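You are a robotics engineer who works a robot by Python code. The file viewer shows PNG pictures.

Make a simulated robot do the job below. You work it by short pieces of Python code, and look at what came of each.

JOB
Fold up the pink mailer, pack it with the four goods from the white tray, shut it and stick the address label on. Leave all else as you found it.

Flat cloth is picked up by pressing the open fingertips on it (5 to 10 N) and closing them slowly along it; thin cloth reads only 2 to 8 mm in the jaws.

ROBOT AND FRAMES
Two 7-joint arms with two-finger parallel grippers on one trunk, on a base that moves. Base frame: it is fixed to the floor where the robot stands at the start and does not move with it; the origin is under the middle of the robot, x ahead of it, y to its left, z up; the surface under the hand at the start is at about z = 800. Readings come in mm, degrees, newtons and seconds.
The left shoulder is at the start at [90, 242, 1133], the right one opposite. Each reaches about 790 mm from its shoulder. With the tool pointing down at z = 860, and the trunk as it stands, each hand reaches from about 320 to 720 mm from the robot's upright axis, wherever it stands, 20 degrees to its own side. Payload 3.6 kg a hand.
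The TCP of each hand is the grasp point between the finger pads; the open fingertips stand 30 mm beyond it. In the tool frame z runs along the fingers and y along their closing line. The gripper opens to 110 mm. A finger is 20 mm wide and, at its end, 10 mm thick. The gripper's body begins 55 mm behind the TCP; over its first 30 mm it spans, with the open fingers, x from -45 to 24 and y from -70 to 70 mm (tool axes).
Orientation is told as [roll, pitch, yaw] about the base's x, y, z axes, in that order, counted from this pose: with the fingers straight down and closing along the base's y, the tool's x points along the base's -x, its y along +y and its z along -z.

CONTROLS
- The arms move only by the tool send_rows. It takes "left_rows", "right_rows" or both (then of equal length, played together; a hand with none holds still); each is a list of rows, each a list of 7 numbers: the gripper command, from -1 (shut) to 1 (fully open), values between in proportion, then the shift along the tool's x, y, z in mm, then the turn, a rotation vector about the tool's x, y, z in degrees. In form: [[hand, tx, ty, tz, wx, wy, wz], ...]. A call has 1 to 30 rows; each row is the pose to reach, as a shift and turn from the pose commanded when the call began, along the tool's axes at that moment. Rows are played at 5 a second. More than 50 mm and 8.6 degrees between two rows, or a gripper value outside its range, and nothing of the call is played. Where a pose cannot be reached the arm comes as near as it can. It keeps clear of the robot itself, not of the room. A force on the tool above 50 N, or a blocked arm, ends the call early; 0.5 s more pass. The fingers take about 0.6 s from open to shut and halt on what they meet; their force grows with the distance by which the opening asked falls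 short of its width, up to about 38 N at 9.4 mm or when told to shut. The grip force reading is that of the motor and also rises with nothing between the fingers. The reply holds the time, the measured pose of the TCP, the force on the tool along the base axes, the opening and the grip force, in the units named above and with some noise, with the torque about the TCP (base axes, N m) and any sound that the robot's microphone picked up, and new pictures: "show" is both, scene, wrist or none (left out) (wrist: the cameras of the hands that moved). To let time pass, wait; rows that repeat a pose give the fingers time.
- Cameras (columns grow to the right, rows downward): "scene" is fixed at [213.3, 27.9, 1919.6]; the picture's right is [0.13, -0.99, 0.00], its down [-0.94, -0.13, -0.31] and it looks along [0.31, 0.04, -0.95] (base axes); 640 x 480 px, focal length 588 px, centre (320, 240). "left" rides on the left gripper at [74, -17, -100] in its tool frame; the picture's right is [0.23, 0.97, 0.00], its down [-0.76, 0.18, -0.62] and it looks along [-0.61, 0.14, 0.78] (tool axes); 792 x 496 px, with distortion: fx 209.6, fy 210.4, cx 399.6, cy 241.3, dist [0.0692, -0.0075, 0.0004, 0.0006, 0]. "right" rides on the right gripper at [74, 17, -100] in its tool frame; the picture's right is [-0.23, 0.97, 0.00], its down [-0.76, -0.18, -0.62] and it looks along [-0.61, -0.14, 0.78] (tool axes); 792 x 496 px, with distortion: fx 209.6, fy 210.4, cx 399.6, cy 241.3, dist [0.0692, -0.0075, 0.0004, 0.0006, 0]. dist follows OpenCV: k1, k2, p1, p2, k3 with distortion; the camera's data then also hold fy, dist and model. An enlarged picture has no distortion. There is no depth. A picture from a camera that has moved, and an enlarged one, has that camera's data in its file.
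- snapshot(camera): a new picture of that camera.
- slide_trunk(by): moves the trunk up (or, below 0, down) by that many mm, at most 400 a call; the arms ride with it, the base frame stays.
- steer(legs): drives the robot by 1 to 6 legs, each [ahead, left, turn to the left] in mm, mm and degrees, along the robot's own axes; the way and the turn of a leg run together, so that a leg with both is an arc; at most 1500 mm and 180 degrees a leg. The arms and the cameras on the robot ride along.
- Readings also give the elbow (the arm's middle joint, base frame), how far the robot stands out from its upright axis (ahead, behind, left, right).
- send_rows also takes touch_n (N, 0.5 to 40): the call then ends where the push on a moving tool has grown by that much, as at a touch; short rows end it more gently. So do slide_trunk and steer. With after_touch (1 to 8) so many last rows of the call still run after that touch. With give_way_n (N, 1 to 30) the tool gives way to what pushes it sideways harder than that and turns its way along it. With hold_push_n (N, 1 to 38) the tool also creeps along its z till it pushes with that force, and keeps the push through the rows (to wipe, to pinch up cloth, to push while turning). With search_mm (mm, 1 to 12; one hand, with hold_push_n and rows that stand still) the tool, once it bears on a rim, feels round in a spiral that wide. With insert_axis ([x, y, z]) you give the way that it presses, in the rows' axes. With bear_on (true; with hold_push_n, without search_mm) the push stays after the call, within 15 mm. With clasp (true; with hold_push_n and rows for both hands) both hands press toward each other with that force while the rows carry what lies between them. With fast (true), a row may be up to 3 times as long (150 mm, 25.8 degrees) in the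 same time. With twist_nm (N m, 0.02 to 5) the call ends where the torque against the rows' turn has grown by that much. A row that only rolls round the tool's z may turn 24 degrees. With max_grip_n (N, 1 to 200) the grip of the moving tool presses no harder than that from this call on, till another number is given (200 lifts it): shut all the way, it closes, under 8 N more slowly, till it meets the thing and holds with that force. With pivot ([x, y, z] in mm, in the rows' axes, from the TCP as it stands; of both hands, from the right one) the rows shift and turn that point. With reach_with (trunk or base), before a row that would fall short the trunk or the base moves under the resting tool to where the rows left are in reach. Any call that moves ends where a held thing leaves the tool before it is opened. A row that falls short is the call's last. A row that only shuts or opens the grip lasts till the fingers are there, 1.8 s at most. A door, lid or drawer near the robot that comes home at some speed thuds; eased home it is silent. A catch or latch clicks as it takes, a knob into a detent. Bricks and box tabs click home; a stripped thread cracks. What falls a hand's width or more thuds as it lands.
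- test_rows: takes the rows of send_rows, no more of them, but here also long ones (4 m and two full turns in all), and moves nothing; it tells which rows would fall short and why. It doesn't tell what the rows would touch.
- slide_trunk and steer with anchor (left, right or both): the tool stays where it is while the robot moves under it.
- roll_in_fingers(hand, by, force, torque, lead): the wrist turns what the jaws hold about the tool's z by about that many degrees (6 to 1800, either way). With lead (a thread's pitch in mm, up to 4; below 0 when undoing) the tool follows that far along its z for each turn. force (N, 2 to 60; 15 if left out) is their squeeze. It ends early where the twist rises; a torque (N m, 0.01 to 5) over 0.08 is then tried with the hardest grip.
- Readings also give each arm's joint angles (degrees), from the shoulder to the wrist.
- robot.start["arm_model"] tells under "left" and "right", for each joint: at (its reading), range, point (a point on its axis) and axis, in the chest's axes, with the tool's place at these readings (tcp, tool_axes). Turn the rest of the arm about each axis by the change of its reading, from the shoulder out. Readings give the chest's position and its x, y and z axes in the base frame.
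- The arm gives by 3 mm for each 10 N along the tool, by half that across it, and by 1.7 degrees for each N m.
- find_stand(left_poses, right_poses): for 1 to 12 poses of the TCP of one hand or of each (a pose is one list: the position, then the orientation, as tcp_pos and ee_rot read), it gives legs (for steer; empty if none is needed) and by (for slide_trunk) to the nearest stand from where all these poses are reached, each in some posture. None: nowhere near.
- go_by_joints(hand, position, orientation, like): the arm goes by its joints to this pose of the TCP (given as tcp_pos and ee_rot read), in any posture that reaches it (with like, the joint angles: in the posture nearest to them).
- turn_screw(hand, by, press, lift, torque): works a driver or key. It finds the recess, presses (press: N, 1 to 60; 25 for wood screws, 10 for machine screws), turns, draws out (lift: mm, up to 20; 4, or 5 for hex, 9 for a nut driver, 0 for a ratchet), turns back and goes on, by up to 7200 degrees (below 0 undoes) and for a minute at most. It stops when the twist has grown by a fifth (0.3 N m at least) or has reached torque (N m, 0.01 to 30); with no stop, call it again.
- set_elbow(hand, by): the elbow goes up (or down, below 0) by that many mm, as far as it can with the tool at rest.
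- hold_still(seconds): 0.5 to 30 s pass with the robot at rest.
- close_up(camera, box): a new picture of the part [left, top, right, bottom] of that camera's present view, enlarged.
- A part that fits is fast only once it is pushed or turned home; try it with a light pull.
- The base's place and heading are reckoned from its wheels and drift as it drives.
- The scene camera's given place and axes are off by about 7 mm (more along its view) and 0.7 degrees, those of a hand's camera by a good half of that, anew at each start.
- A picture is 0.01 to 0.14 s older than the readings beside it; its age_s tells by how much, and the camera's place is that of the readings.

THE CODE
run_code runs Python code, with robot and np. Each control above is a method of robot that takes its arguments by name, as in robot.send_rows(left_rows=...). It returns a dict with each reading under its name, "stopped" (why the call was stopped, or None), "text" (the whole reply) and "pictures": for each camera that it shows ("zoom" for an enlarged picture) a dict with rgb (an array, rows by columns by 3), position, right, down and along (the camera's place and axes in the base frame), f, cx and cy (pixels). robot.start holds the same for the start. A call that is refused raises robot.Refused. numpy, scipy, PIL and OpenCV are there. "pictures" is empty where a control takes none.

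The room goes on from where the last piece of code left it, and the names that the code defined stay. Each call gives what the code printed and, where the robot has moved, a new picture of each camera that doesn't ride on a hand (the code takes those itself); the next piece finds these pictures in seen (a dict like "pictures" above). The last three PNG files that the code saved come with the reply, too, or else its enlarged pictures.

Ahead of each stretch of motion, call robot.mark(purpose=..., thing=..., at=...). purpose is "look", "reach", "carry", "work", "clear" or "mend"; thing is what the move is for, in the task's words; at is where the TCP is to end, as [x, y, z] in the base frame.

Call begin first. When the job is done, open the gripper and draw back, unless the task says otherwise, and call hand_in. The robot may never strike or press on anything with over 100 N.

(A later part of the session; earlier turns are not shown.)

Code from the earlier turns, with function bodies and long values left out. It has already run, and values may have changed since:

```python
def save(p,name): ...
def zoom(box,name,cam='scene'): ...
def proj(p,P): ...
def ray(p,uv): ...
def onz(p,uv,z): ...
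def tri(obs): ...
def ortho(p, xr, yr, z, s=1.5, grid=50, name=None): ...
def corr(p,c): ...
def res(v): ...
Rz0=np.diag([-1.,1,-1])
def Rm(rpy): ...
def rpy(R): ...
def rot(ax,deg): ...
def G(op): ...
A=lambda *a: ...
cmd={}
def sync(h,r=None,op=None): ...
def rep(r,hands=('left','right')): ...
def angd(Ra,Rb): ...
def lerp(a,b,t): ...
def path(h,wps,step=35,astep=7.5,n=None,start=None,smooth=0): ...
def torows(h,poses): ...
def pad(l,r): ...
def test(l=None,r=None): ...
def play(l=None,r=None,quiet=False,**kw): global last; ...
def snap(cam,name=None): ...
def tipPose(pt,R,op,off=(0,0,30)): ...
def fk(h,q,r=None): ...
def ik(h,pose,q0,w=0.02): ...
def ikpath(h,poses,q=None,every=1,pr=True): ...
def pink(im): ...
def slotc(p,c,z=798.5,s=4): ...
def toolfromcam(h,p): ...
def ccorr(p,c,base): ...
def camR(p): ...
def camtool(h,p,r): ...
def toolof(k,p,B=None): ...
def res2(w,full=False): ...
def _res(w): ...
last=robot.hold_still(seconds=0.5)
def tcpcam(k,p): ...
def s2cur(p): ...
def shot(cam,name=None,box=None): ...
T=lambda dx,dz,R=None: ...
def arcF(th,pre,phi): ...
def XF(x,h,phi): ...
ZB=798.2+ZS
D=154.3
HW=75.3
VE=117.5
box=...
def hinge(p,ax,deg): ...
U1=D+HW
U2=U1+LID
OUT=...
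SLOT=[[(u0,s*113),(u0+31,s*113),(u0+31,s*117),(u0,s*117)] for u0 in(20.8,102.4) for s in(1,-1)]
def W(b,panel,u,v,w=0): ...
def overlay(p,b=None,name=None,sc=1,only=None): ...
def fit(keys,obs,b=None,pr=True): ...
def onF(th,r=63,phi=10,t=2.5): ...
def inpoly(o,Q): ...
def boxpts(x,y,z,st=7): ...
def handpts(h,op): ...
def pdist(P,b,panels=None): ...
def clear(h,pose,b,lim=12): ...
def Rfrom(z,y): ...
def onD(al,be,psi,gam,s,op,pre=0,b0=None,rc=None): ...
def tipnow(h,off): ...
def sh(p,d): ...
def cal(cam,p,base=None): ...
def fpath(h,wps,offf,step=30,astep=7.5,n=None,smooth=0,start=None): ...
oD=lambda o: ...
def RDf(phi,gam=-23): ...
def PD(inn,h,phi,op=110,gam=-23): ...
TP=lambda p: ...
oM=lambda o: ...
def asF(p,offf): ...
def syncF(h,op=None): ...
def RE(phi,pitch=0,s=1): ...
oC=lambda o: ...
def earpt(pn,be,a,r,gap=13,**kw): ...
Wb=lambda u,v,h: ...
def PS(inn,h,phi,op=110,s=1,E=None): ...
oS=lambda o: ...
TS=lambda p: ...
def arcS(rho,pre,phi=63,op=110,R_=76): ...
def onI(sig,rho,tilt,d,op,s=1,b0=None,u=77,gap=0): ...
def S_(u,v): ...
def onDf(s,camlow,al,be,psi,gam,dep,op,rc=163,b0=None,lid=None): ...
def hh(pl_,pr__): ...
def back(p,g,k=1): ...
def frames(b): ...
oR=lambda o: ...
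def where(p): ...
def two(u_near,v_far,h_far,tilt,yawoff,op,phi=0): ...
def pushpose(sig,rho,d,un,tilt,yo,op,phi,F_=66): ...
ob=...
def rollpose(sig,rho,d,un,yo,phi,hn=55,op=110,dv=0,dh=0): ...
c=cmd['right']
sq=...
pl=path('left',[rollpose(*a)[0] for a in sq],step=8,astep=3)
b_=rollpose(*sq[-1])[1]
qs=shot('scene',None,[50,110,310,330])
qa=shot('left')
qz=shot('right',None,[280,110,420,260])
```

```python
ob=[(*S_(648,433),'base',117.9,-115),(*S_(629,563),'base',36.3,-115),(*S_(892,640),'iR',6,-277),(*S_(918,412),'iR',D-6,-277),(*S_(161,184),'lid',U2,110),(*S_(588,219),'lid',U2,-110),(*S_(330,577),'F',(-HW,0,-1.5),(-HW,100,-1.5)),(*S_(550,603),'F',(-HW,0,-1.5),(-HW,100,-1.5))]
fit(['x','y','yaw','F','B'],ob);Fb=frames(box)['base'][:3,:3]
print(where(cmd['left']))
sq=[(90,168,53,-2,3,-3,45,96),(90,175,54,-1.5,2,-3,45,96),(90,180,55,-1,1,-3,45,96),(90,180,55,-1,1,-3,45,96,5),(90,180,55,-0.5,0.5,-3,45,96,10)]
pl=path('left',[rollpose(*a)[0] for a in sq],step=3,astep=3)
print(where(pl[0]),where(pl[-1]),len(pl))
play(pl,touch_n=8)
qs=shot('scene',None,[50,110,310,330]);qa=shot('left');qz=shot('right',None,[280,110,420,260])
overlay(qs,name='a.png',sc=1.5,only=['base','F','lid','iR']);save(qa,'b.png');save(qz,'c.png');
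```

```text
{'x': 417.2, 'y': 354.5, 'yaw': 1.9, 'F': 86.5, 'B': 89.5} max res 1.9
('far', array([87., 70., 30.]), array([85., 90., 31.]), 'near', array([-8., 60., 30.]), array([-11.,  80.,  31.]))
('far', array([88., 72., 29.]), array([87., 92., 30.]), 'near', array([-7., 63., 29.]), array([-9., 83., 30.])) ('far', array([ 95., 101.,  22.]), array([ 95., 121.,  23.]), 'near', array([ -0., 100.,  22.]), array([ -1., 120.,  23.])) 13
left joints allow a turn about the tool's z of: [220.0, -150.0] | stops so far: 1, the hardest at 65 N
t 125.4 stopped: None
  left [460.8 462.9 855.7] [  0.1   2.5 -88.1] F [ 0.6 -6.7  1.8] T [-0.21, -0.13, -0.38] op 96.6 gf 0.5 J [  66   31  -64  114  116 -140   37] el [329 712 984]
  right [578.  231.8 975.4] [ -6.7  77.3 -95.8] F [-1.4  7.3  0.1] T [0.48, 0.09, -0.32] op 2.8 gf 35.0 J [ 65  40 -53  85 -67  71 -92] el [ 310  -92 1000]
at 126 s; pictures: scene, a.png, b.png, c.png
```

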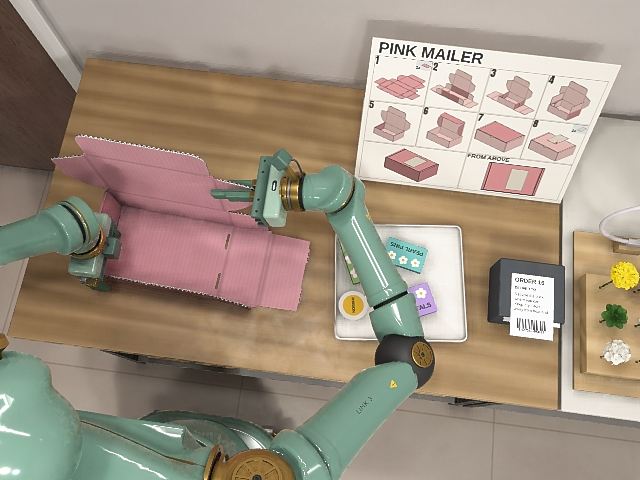

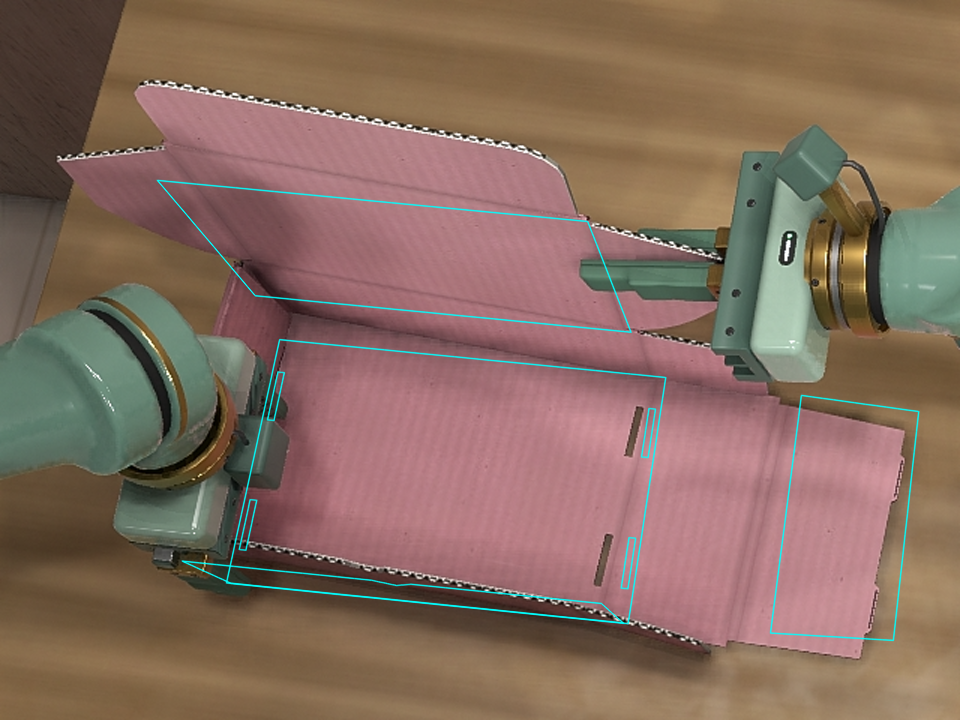

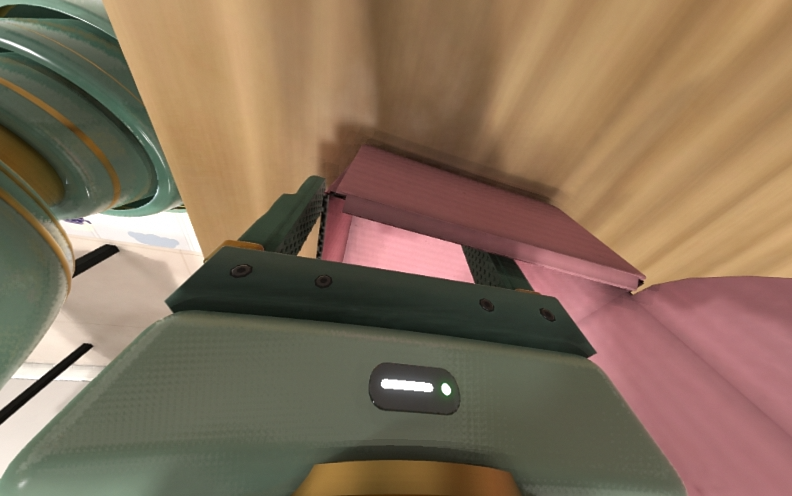

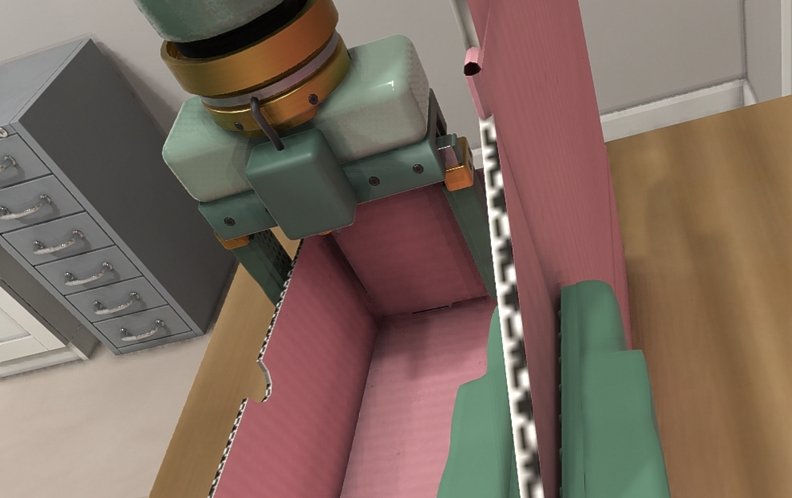

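```python
print(last['text'])
qz2=shot('right','a.png',[335,185,385,225]);shot('left','b.png',[300,130,560,290]);
```

```text
clock: 125.4
left_tcp_pos: [460.8, 462.9, 855.7]
left_ee_rot: [0.1, 2.5, -88.1]
left_ft_force: [0.6, -6.7, 1.8]
left_ft_torque: [-0.21, -0.13, -0.38]
left_opening: 96.6
left_grasp_force: 0.5
left_joint angles: [66.0, 30.8, -63.7, 113.9, 116.0, -139.6, 37.2]
left_elbow: [329.0, 712.0, 983.7]
right_tcp_pos: [578.0, 231.8, 975.4]
right_ee_rot: [-6.7, 77.3, -95.8]
right_ft_force: [-1.4, 7.3, 0.1]
right_ft_torque: [0.48, 0.09, -0.32]
right_opening: 2.8
right_grasp_force: 35.0
right_joint angles: [65.4, 40.1, -52.8, 84.7, -67.4, 71.2, -92.1]
right_elbow: [309.9, -91.6, 1000.3]
left joints allow a turn about the tool's z of: [220.0, -150.0]
trunk travel left (down, up): [-251.0, 512.0]
robot x, y, heading: [2.2, 332.6, 0.4]
stands out: [636.0, 270.0, 450.0, 503.0]
chest position: [96.2, 334.3, 1137.5]
chest axes: [[0.9763, 0.0008, -0.2165], [-0.0008, 1.0, 0.0], [0.2165, 0.0002, 0.9763]]
stops so far: 1, the hardest at 65 N
at 127 s; pictures: a.png, b.png
```

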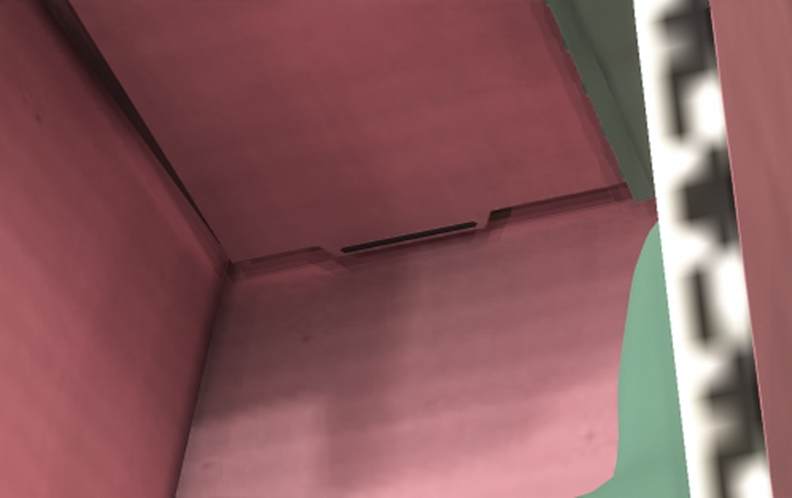

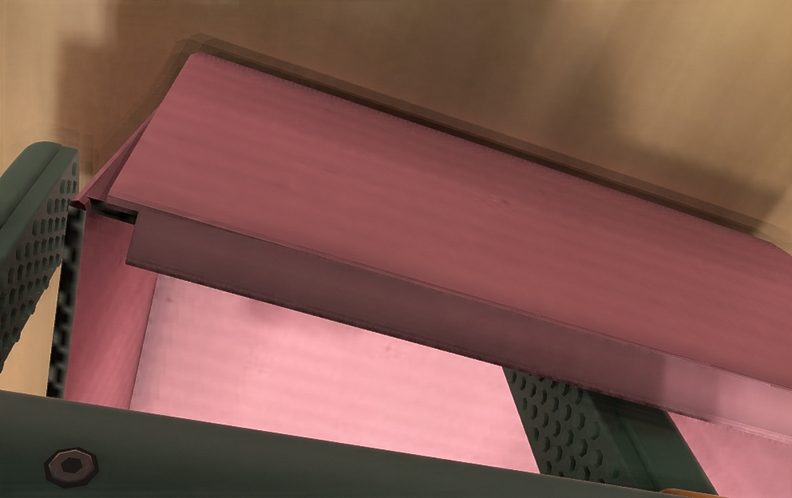

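```python
box.update(x=421,y=358,yaw=-0.5,sL=90,rL=85,iL=85,F=86,B=88);Fb=frames(box)['base'][:3,:3]
c=cmd['left'];oP=lambda o:A(10,o/2,31)
piv=c[0]+c[1]@oP(96);fi=np.linalg.inv(frames(box)['base']);print(fi@np.r_[piv,1],c[2])
pv=piv+A(0,-13,0)
def RS(yaw,pitch,phi=-2): return Fb@rot('x',-phi)@rot('y',-pitch)@rot('z',yaw)@Rz0
wp=[[piv+A(-1,-9,0),c[1],104],[pv+A(-2,0,0),RS(-105,2),110],[pv+A(-3,0,-1),RS(-140,10),110],[pv+A(-3,0,-2),RS(-165,15),90],[pv+A(-3,0,-2),RS(-180,16),52]]
pl=fpath('left',wp,oP,step=6,astep=7.5)
for p in pl: print(p[0],round(p[2]),clear('left',p,box,12))
test(pl);
```

```text
[ 86.4 121.2  22.7   1. ] 96.0
[457.8 459.1 853.9] 101 f+/eBL 1, f+/sL 4, f+/rL 0, f+/iL -1, f-/F 6
[454.6 457.6 853.7] 105 f+/eBL 6, f+/sL 9, f+/rL 4, f+/iL -1, f-/F 12
[451.8 462.8 853.2] 107 f+/eBL 8, f+/sL 10, f+/rL 5, f+/iL -1
[449.9 468.5 852.7] 110 f+/eBL 9, f+/sL 12, f+/rL 6, f+/iL -1
[449.7 474.9 851.5] 110 f+/eBL 9, f+/rL 7, f+/iL -1
[450.4 481.3 850.2] 110 f+/eBL 9, f+/rL 7, f+/iL -1
[451.9 487.6 849. ] 110 f+/eBL 9, f+/rL 7, f+/iL -1
[454.1 493.6 847.9] 110 f+/eBL 9, f+/rL 7, f+/iL -1
[457.1 499.3 847. ] 110 f+/eBL 9, f+/rL 7, f+/iL -1, f-/table 11
[462.1 502.6 846.7] 106 f+/eBL 9, f+/rL 7, f+/iL -1, f-/table 12
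[467.5 504.4 846.8] 100 body/rL 11, f+/eBL 9, f+/rL 7, f+/iL -1
[472.8 505.4 847. ] 95 body/rL 10, f+/eBL 9, f+/rL 7, f+/iL -1
[478.1 504.8 847.5] 88 body/sL 12, body/rL 9, body/iL 11, f+/eFL 12, f+/eBL 9, f+/rL 7, f+/iL -1
[483.7 498.1 848.7] 70 body/rL 9, body/iL 11, f+/eFL 11, f+/eBL 9, f+/rL 7, f+/iL -1
[487.5 490.6 849.4] 52 body/rL 8, body/iL 11, f+/eFL 9, f+/eBL 9, f+/sL 12, f+/rL 7, f+/iL -1
every row is in reach
at 127 s; pictures: scene
```

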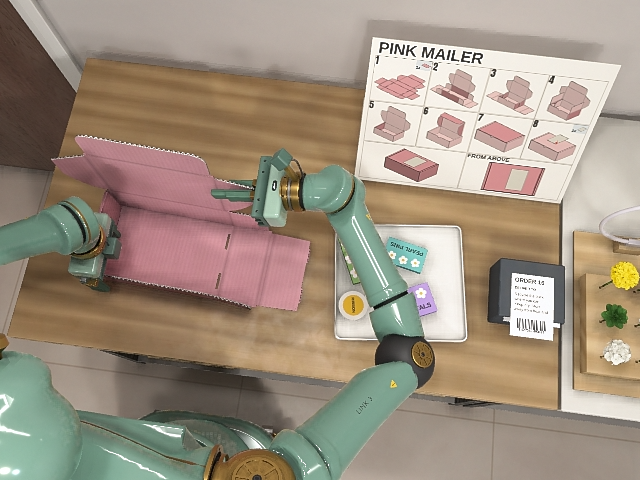

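```python
pv=piv+A(0,-16,1)
wp=[[piv+A(-1,-11,0),c[1],104],[pv+A(-2,0,0),RS(-105,2),110],[pv+A(-3,0,-1),RS(-140,10),110],[pv+A(-3,0,-1),RS(-165,14),90],[pv+A(-3,0,-1),RS(-180,15),50]]
pl=fpath('left',wp,oP,step=6,astep=7.5)
play(pl)
qs=shot('scene',None,[50,110,310,330]);qa=shot('left');qz=shot('right',None,[280,110,420,260])
overlay(qs,name='a.png',sc=1.5,only=['base','F','lid','iR']);overlay(qa,name='b.png');save(qz,'c.png');
```

```text
left joints allow a turn about the tool's z of: [100.0, -240.0] | stops so far: 1, the hardest at 65 N
t 130.9 stopped: None
  left [488.3 486.7 852.7] [ -2.1  15.1 179.3] F [ 0.1 -1.5  0.3] T [-0.07, 0.01, 0.01] op 55.1 gf 1.2 J [  53   31  -52  120   94 -140  -66] el [290 721 940]
  right [580.  229.4 975.7] [ -5.8  76.3 -94.7] F [-0.1  1.  -0.2] T [0.04, 0.04, -0.13] op 2.4 gf 34.2 J [ 66  40 -53  84 -68  72 -92] el [ 307  -96 1003]
at 131 s; pictures: scene, a.png, b.png, c.png
```

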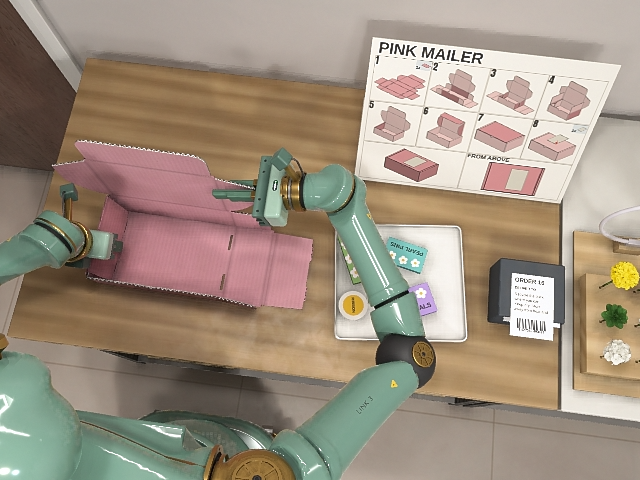

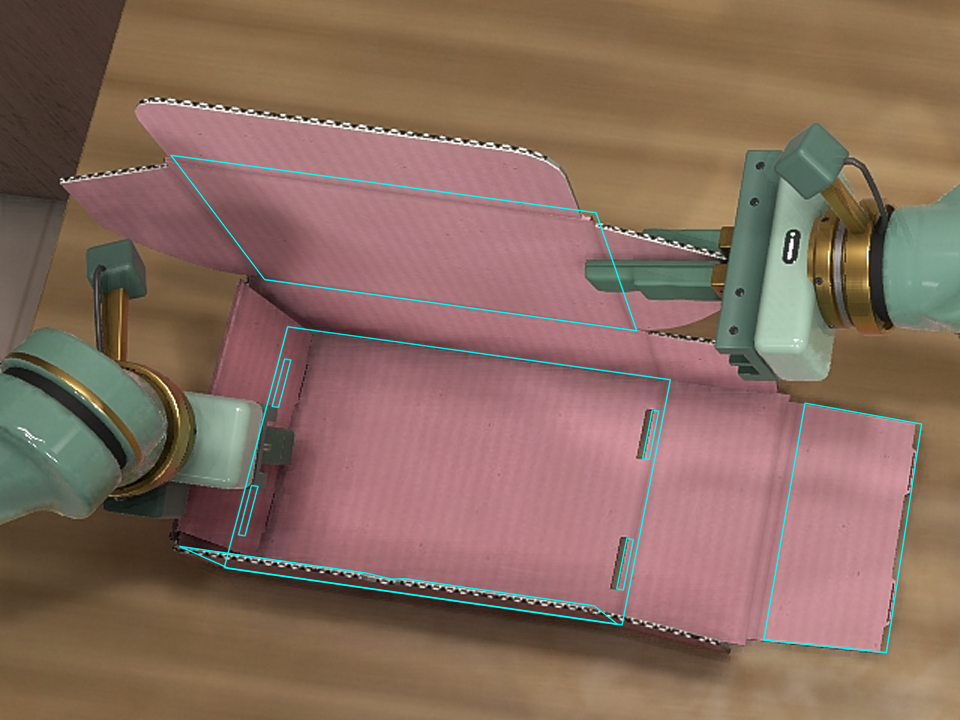

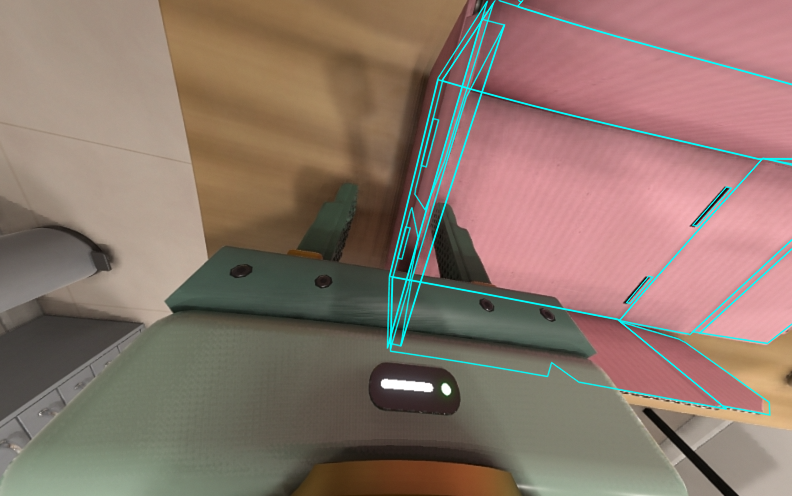

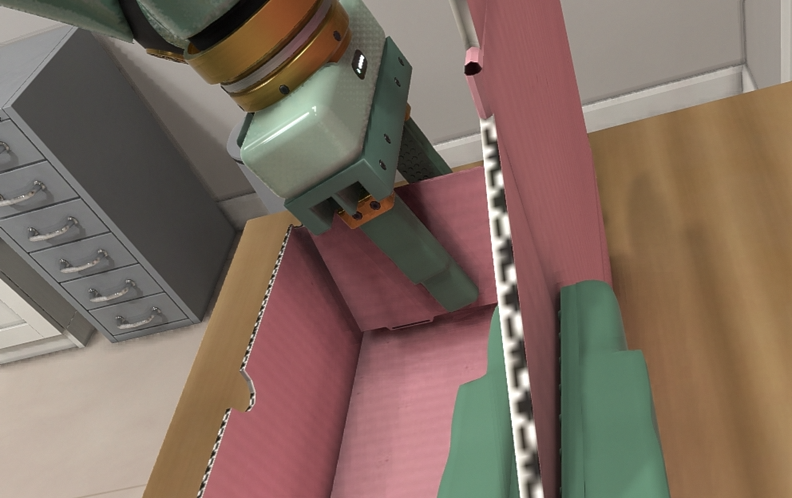

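```python
box.update(x=419.5,y=360.5,yaw=-0.5)
sync('left',op=55);c=cmd['left'];Rq=RS(-180,15,0)
e=W(box,'base',0,116.5,0);e=A(c[0][0],e[1]-0.6,c[0][2]-2)
pl=[[A(e[0],e[1]+dy,e[2]),Rq,o] for dy,o in((7,46),(3,38),(0.5,30),(0,22),(0,15),(0,9),(0,0),(0,0),(0,0))]
print(c[0],e)
play(pl,max_grip_n=200)
qz=shot('right','c.png',[280,110,420,260]);shot('right','a.png',[335,190,385,230]);qa=shot('left','b.png')
```

```text
[488.3 486.7 852.7] [488.3 476.4 850.7]
left joints allow a turn about the tool's z of: [100.0, -240.0] | stops so far: 1, the hardest at 65 N
t 133.6 stopped: None
  left [488.2 477.5 849.6] [ -0.1  15.  179.2] F [-1.8  0.1  0.1] T [0.29, 0.04, -0.03] op 8.6 gf 28.1 J [  52   30  -51  120   92 -138  -68] el [288 713 932]
  right [580.1 228.7 975.8] [ -5.1  76.3 -94.2] F [ 1.6 -1.3  1.8] T [0.07, -0.03, -0.19] op 2.4 gf 33.7 J [ 66  40 -53  84 -68  72 -92] el [ 307  -96 1003]
   left_mean force [-0.55, -0.24, -0.08]
   right_mean force [0.42, 0.04, 0.96]
at 134 s; pictures: scene, c.png, a.png, b.png
```

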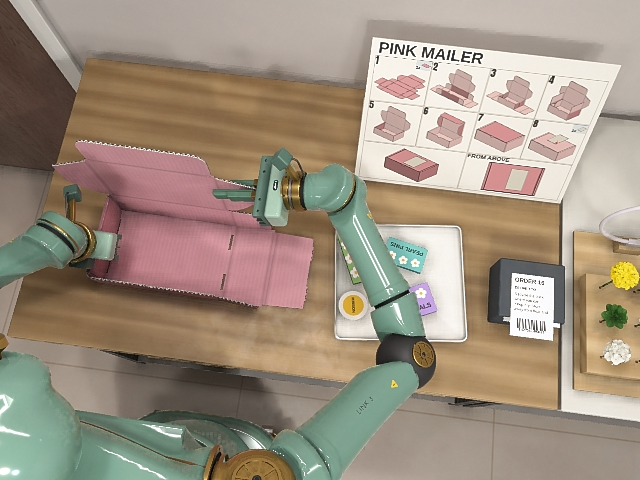

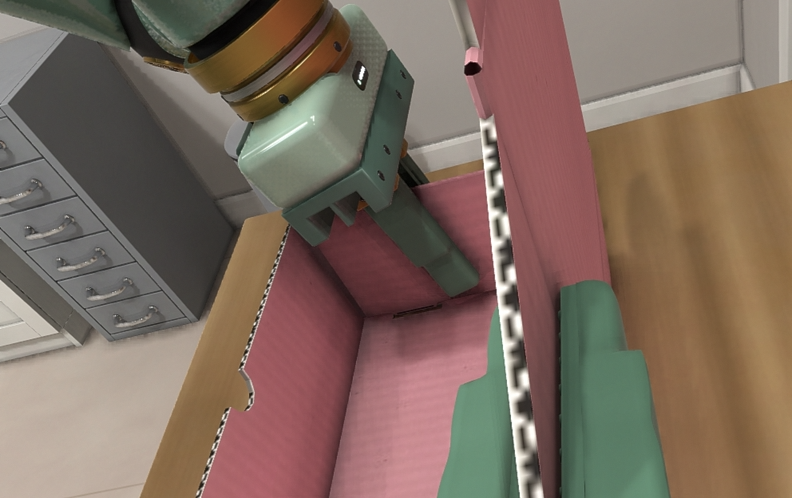

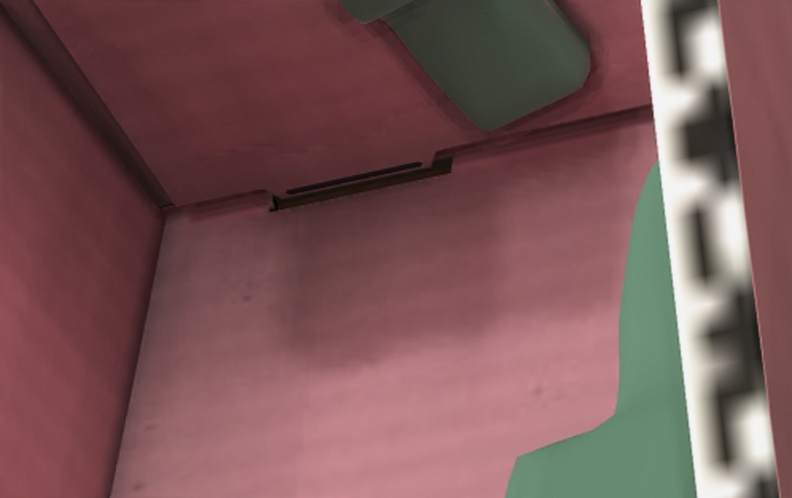

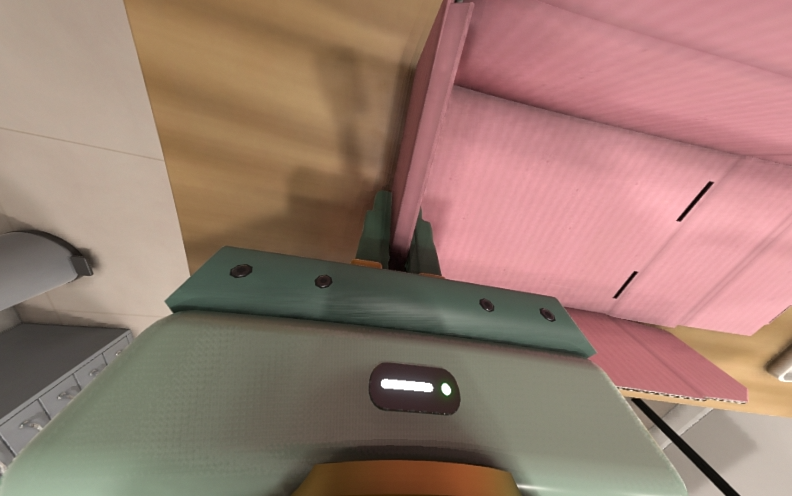

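```python
shot('scene','a.png',[70,255,110,290]);shot('scene','b.png',[90,180,135,225]);qz=shot('right','c.png',[345,198,372,216]);
```

```text
at 134 s; pictures: a.png, b.png, c.png
```

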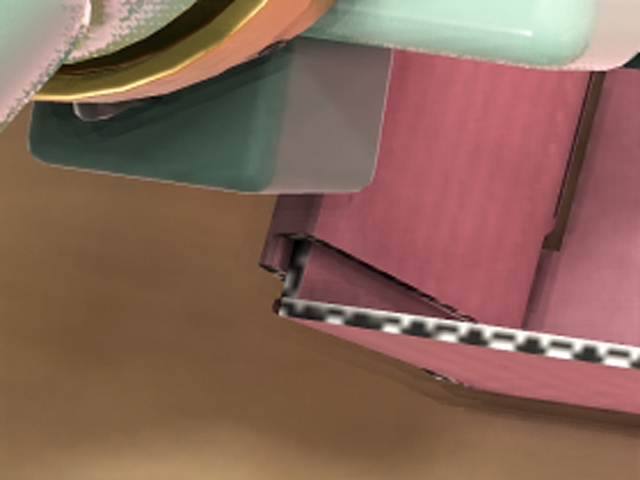

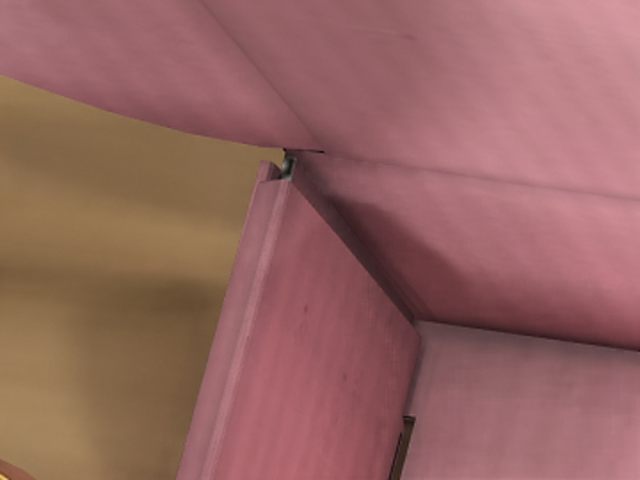

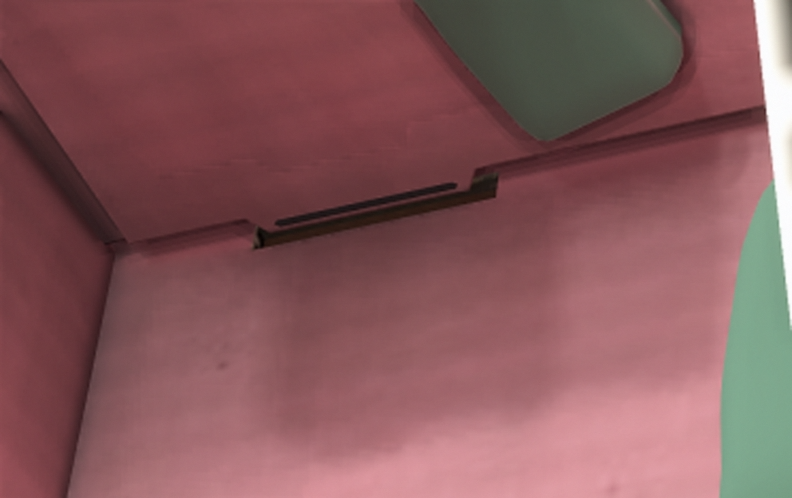

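```python
c=cmd['left']
play([[c[0]+A(0,-d,0),c[1],o] for d,o in((0,10),(0.5,12),(1.5,14),(2.5,16),(2.5,16))])
shot('scene','a.png',[80,225,140,280]);qz=shot('right','c.png',[345,198,372,216]);shot('left','b.png',[380,0,520,130]);
```

```text
left joints allow a turn about the tool's z of: [100.0, -240.0] | stops so far: 1, the hardest at 65 N
t 135.6 stopped: None
  left [485.8 474.4 849.9] [  0.2  14.9 179.6] F [-0.4  0.3  0.3] T [-0.04, -0.01, -0.02] op 16.5 gf 1.3 J [  52   30  -51  120   92 -138  -67] el [288 715 934]
  right [579.2 228.  975.9] [ -5.2  76.1 -94.1] F [ 0.5  0.  -0.8] T [-0.02, -0.02, -0.12] op 2.4 gf 33.8 J [ 66  40 -53  84 -68  72 -92] el [ 307  -96 1003]
at 136 s; pictures: scene, a.png, c.png, b.png
```

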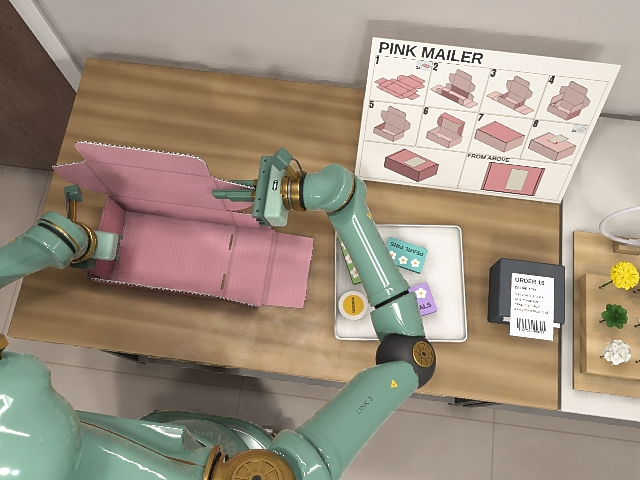

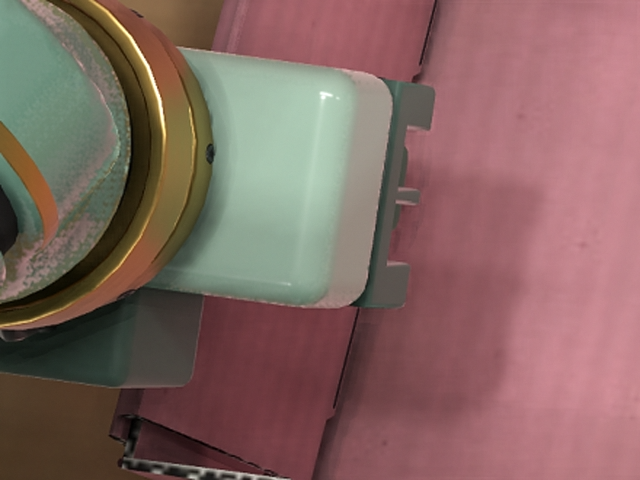

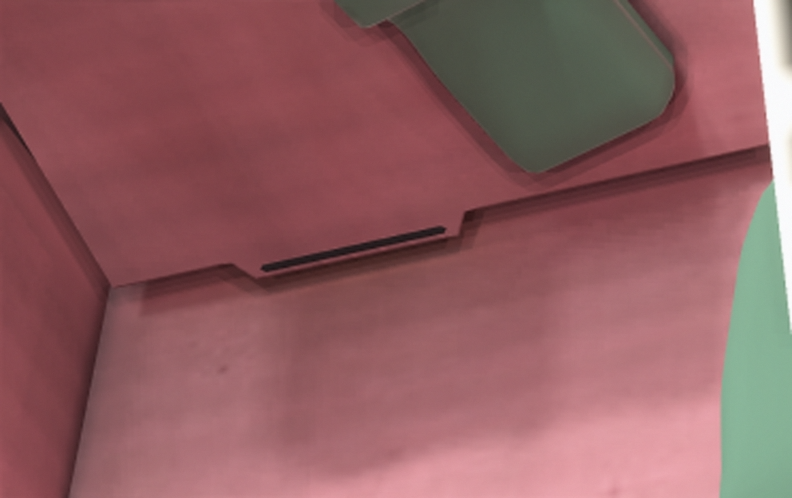

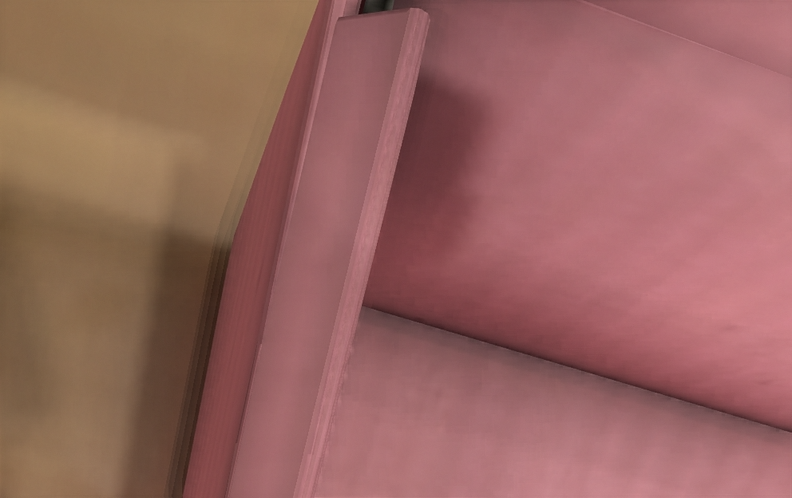

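```python
sync('left',op=16);c=cmd['left'];Rq=RS(-180,28,0)
tipc=W(box,'base',100,116.5,30);tipc[1]=476.6
g=tipPose(tipc,Rq,14,(0,0,31))
print(clear('left',g,box,15))
pl=path('left',[g],step=8,astep=4)
pl+=[[g[0],Rq,11],[g[0],Rq,8]]
robot.mark(purpose='work',thing='pink mailer left tabs (press home)',at=[float(x) for x in g[0]+A(0,0,-18)])
play(pl,quiet=True);print(last['left_opening'],last['left_grasp_force'],last['left_ft_force'])
play([[g[0]+A(0,0,-d),Rq,8] for d in(3,6,9,12,14,16,18,20,22,24)],touch_n=20)
print(tipnow('left',A(0,0,31))-W(box,'base',0,0,0))
shot('right','a.png',[280,110,420,260]);qz=shot('right','c.png',[345,198,372,216]);shot('left','b.png');
```

```text
body/eFL 11, body/sL 8, body/rL 4, body/iL 7, f+/eFL 8, f+/eBL 8, f+/sL 10, f+/rL 3, f+/iL -1, f-/eFL 5, f-/eBL 3, f-/sL 1, f-/rL 3, f-/iL 11
left joints allow a turn about the tool's z of: [100.0, -160.0] | stops so far: 1, the hardest at 65 N
10.9 11.2 [-4.2, 4.2, -1.5]
left joints allow a turn about the tool's z of: [100.0, -150.0] | stops so far: 1, the hardest at 65 N | stopped in row 9 (left hand): the force on the tool changed by as much as was asked; the commanded pose now lies on the row's line, as far along as the tool got
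t 139.8 stopped: stopped in row 9 (left hand): the force on the tool changed by as much as was asked; the commanded pose now lies on the row's line, as far along as the tool got
  left [507.6 478.2 847.3] [  0.3  27.8 178.9] F [-2.2  2.4  2.3] T [-0.1, 0.38, -0.18] op 9.4 gf 5.6 J [  45   30  -48  123   69 -126  -81] el [263 712 909]
  right [579.8 226.1 976.8] [ -0.5  76.1 -90.3] F [ 1.5 -1.4  1.2] T [0.26, -0.2, -0.15] op 2.8 gf 35.1 J [ 66  41 -53  85 -68  71 -92] el [ 305  -96 1007]
[102.6 117.3  19.2]
at 140 s; pictures: scene, a.png, c.png, b.png
```

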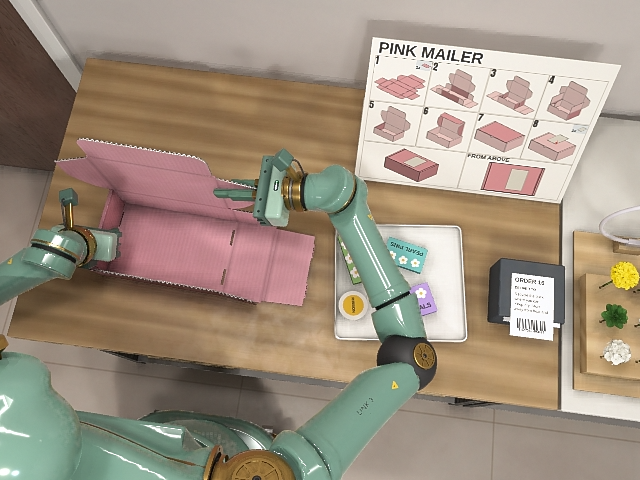

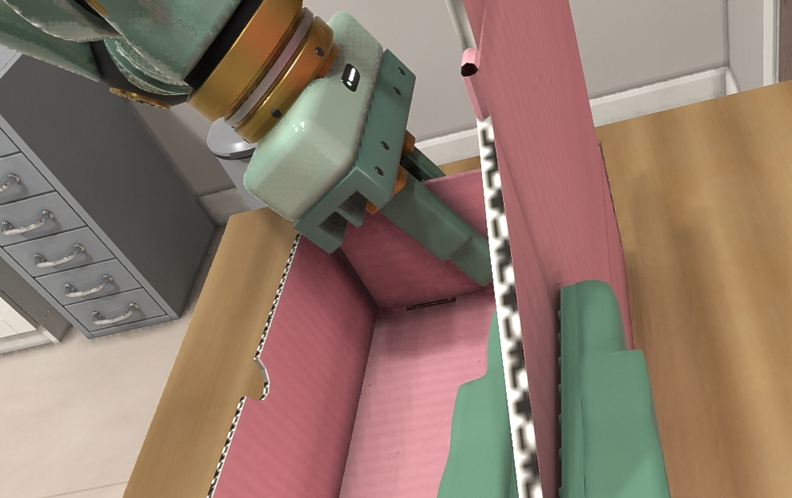

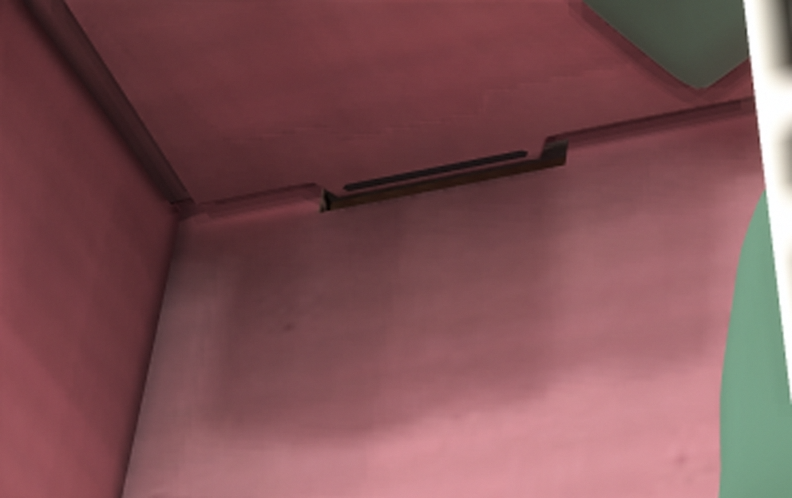

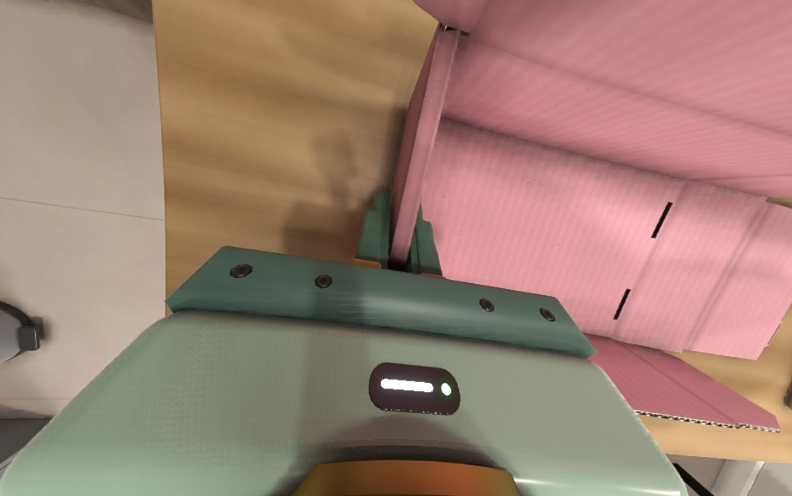

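```python
c=cmd['left']
play([sh(c,(0,0,-d)) for d in(2,4,6,7.5,7.5,7.5,7.5)])
print(tipnow('left',A(0,0,31))-W(box,'base',0,0,0))
shot('right','a.png',[310,150,370,200]);qz=shot('right','c.png',[345,198,372,216]);shot('left','b.png',[380,0,520,130]);
```

```text
left joints allow a turn about the tool's z of: [100.0, -150.0] | stops so far: 1, the hardest at 65 N
t 141.2 stopped: None
  left [507.9 477.3 847.4] [  0.   27.5 178.6] F [-0.4  3.9 16.9] T [-0.24, 0.68, -0.38] op 9.5 gf 5.5 J [  45   29  -48  122   69 -126  -81] el [263 710 909]
  right [580.7 225.8 975.5] [ -0.6  75.8 -90.6] F [ 2.6 -2.  -2. ] T [0.04, -0.19, -0.28] op 2.8 gf 34.4 J [ 66  41 -53  85 -68  71 -92] el [ 307  -97 1002]
   left_mean force [0.07, 4.35, 16.86]
   right_mean force [2.34, -1.53, -1.35]
[102.7 116.5  19.2]
at 141 s; pictures: scene, a.png, c.png, b.png
```

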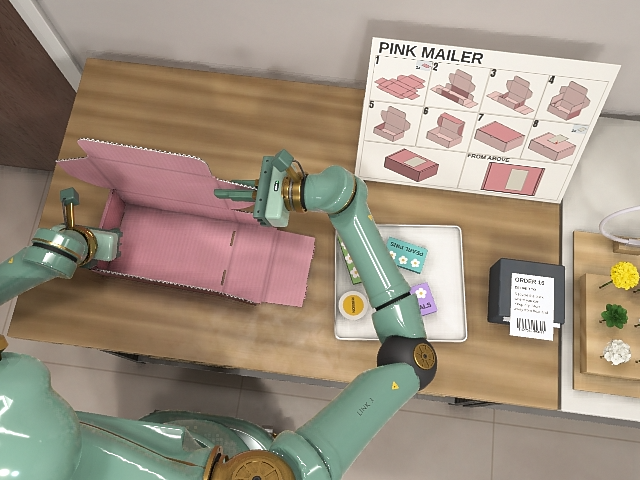

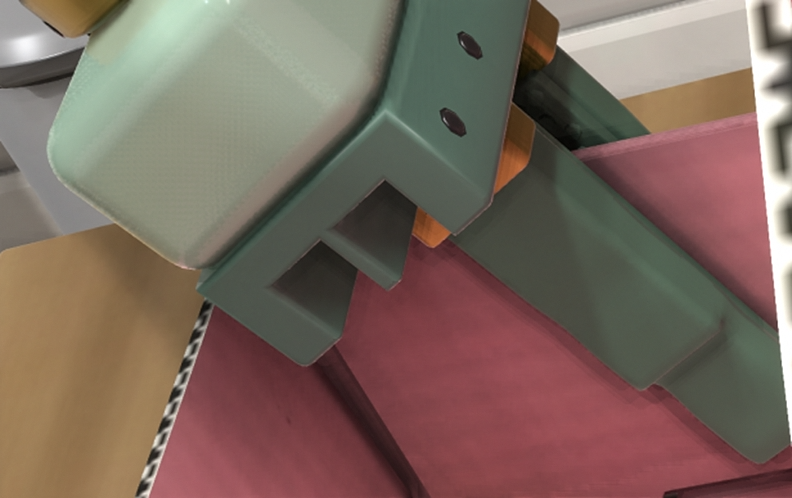

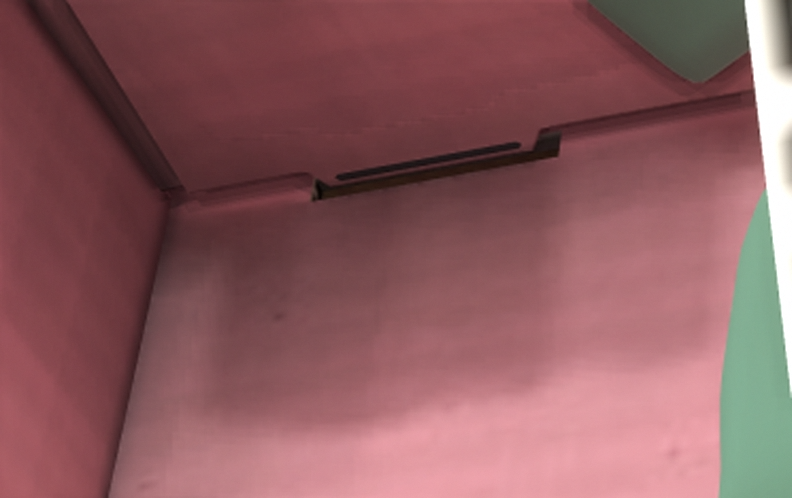

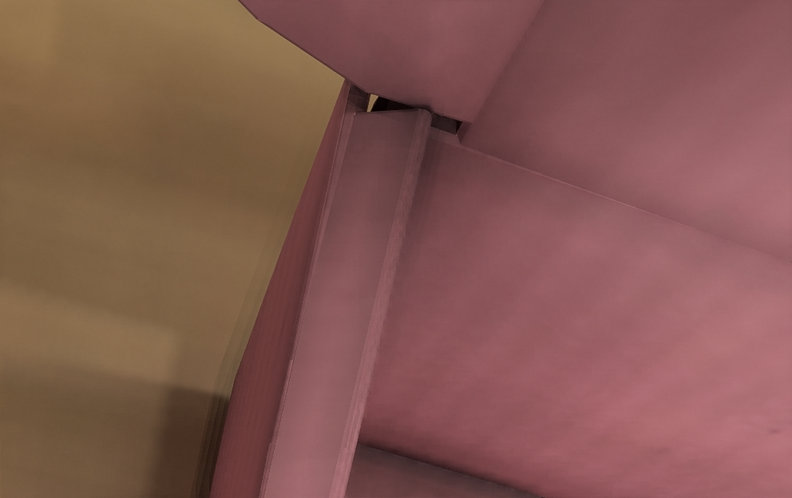

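```python
c=cmd['left']
play([[c[0]+A(0,-d,z),c[1],o] for d,z,o in((0.5,0,12),(1.5,0,13),(2,0,14),(2.5,0,14),(2.5,0,14),(2.5,0,14))])
print(tipnow('left',A(0,0,31))-W(box,'base',0,0,0))
qz=shot('right','c.png',[345,198,372,216]);shot('scene','a.png',[85,195,145,285]);
```

```text
left joints allow a turn about the tool's z of: [100.0, -150.0] | stops so far: 1, the hardest at 65 N
t 143.5 stopped: None
  left [507.  475.3 845. ] [  0.1  27.5 178.9] F [-1.5  6.3 12.4] T [-0.22, 0.74, -0.41] op 14.2 gf 3.3 J [  45   29  -48  122   69 -126  -80] el [266 708 909]
  right [580.7 226.  975.8] [ -0.4  76.  -90.3] F [ 1.5 -2.  -0.9] T [0.05, -0.22, -0.26] op 2.8 gf 34.0 J [ 66  41 -53  85 -68  71 -92] el [ 303  -96 1004]
   left_mean force [-1.42, 6.32, 12.78]
   right_mean force [2.47, -1.97, -1.49]
[101.8 114.5  16.8]
at 144 s; pictures: scene, c.png, a.png
```

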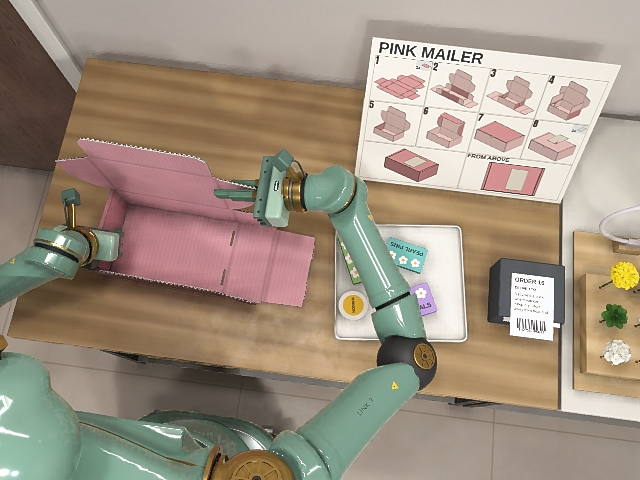

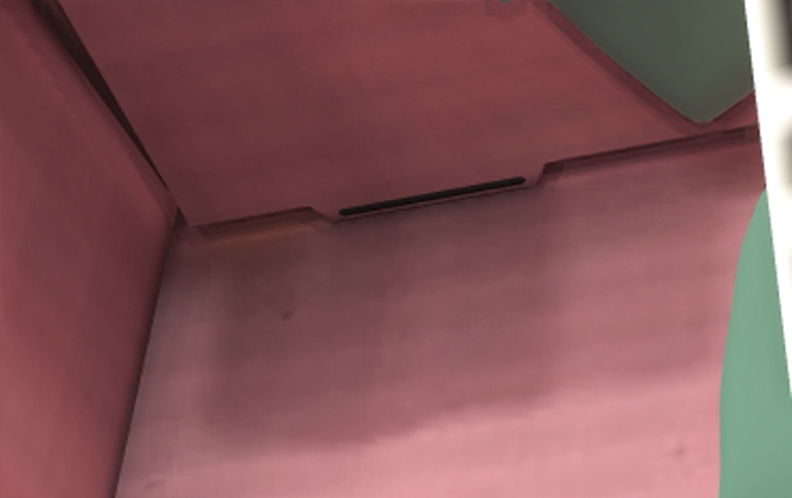

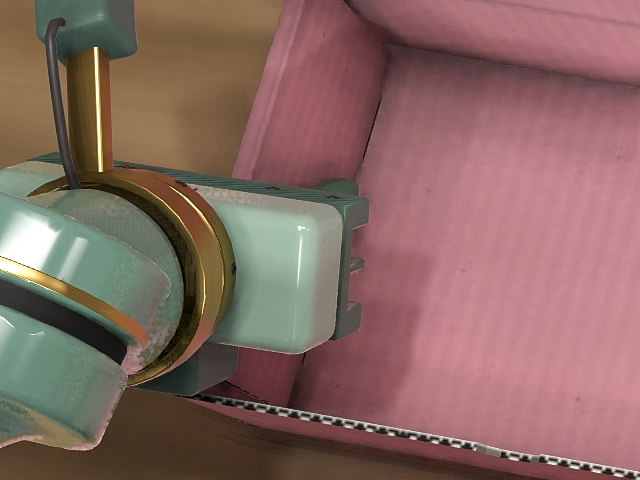

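```python
print(OUT); print(SLOT); print(Fb)
ps=snap('scene');pl=snap('left');pr_=snap('right')
save(ps,'s.png');save(pl,'l.png');save(pr_,'r.png')
```

```text
{'base': [(0, -120.3), (0, 120.3), (154.3, 120.3), (154.3, -120.3)], 'F': [(0, -117.5), (0, 117.5), (-75.3, 117.5), (-75.3, 11), (-64.3, 0), (-75.3, -11), (-75.3, -117.5)], 'B': [(154.3, -117.5), (154.3, 117.5), (229.60000000000002, 117.5), (229.60000000000002, -117.5)], 'lid': [(229.60000000000002, -110), (229.60000000000002, 110), (379.6, 110), (379.6, -110)], 'tuck': [(379.6, -105), (379.6, 105), (432.6, 103), (443.6, 98), (448.6, 87), (448.6, -87), (443.6, -98), (432.6, -103)], 'eFL': [(-3, 117.5), (-3, 186), (-6, 190), (-58, 190), (-70.5, 165), (-73.5, 117.5)], 'eBL': [(157.3, 117.5), (157.3, 186), (160.3, 190), (212.3, 190), (224.8, 165), (227.8, 117.5)], 'sL': [(-1, 120.3), (-1, 197), (155.3, 197), (155.3, 120.3)], 'rL': [(3, 197), (3, 204.5), (151.3, 204.5), (151.3, 197)], 'iL': [(3, 204.5), (6, 277), (148.3, 277), (151.3, 204.5)], 'dL': [(231.60000000000002, 110), (241.60000000000002, 135), (264.6, 157), (296.6, 175), (349.6, 175), (372.6, 110)], 'eFR': [(-3, -117.5), (-3, -186), (-6, -190), (-58, -190), (-70.5, -165), (-73.5, -117.5)], 'eBR': [(157.3, -117.5), (157.3, -186), (160.3, -190), (212.3, -190), (224.8, -165), (227.8, -117.5)], 'sR': [(-1, -120.3), (-1, -197), (155.3, -197), (155.3, -120.3)], 'rR': [(3, -197), (3, -204.5), (151.3, -204.5), (151.3, -197)], 'iR': [(3, -204.5), (6, -277), (148.3, -277), (151.3, -204.5)], 'dR': [(231.60000000000002, -110), (241.60000000000002, -135), (264.6, -157), (296.6, -175), (349.6, -175), (372.6, -110)]}
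[[(20.8, 113), (51.8, 113), (51.8, 117), (20.8, 117)], [(20.8, -113), (51.8, -113), (51.8, -117), (20.8, -117)], [(102.4, 113), (133.4, 113), (133.4, 117), (102.4, 117)], [(102.4, -113), (133.4, -113), (133.4, -117), (102.4, -117)]]
[[ 1.  0.  0.]
 [-0.  1.  0.]
 [ 0.  0.  1.]]
at 144 s; pictures: s.png, l.png, r.png
```

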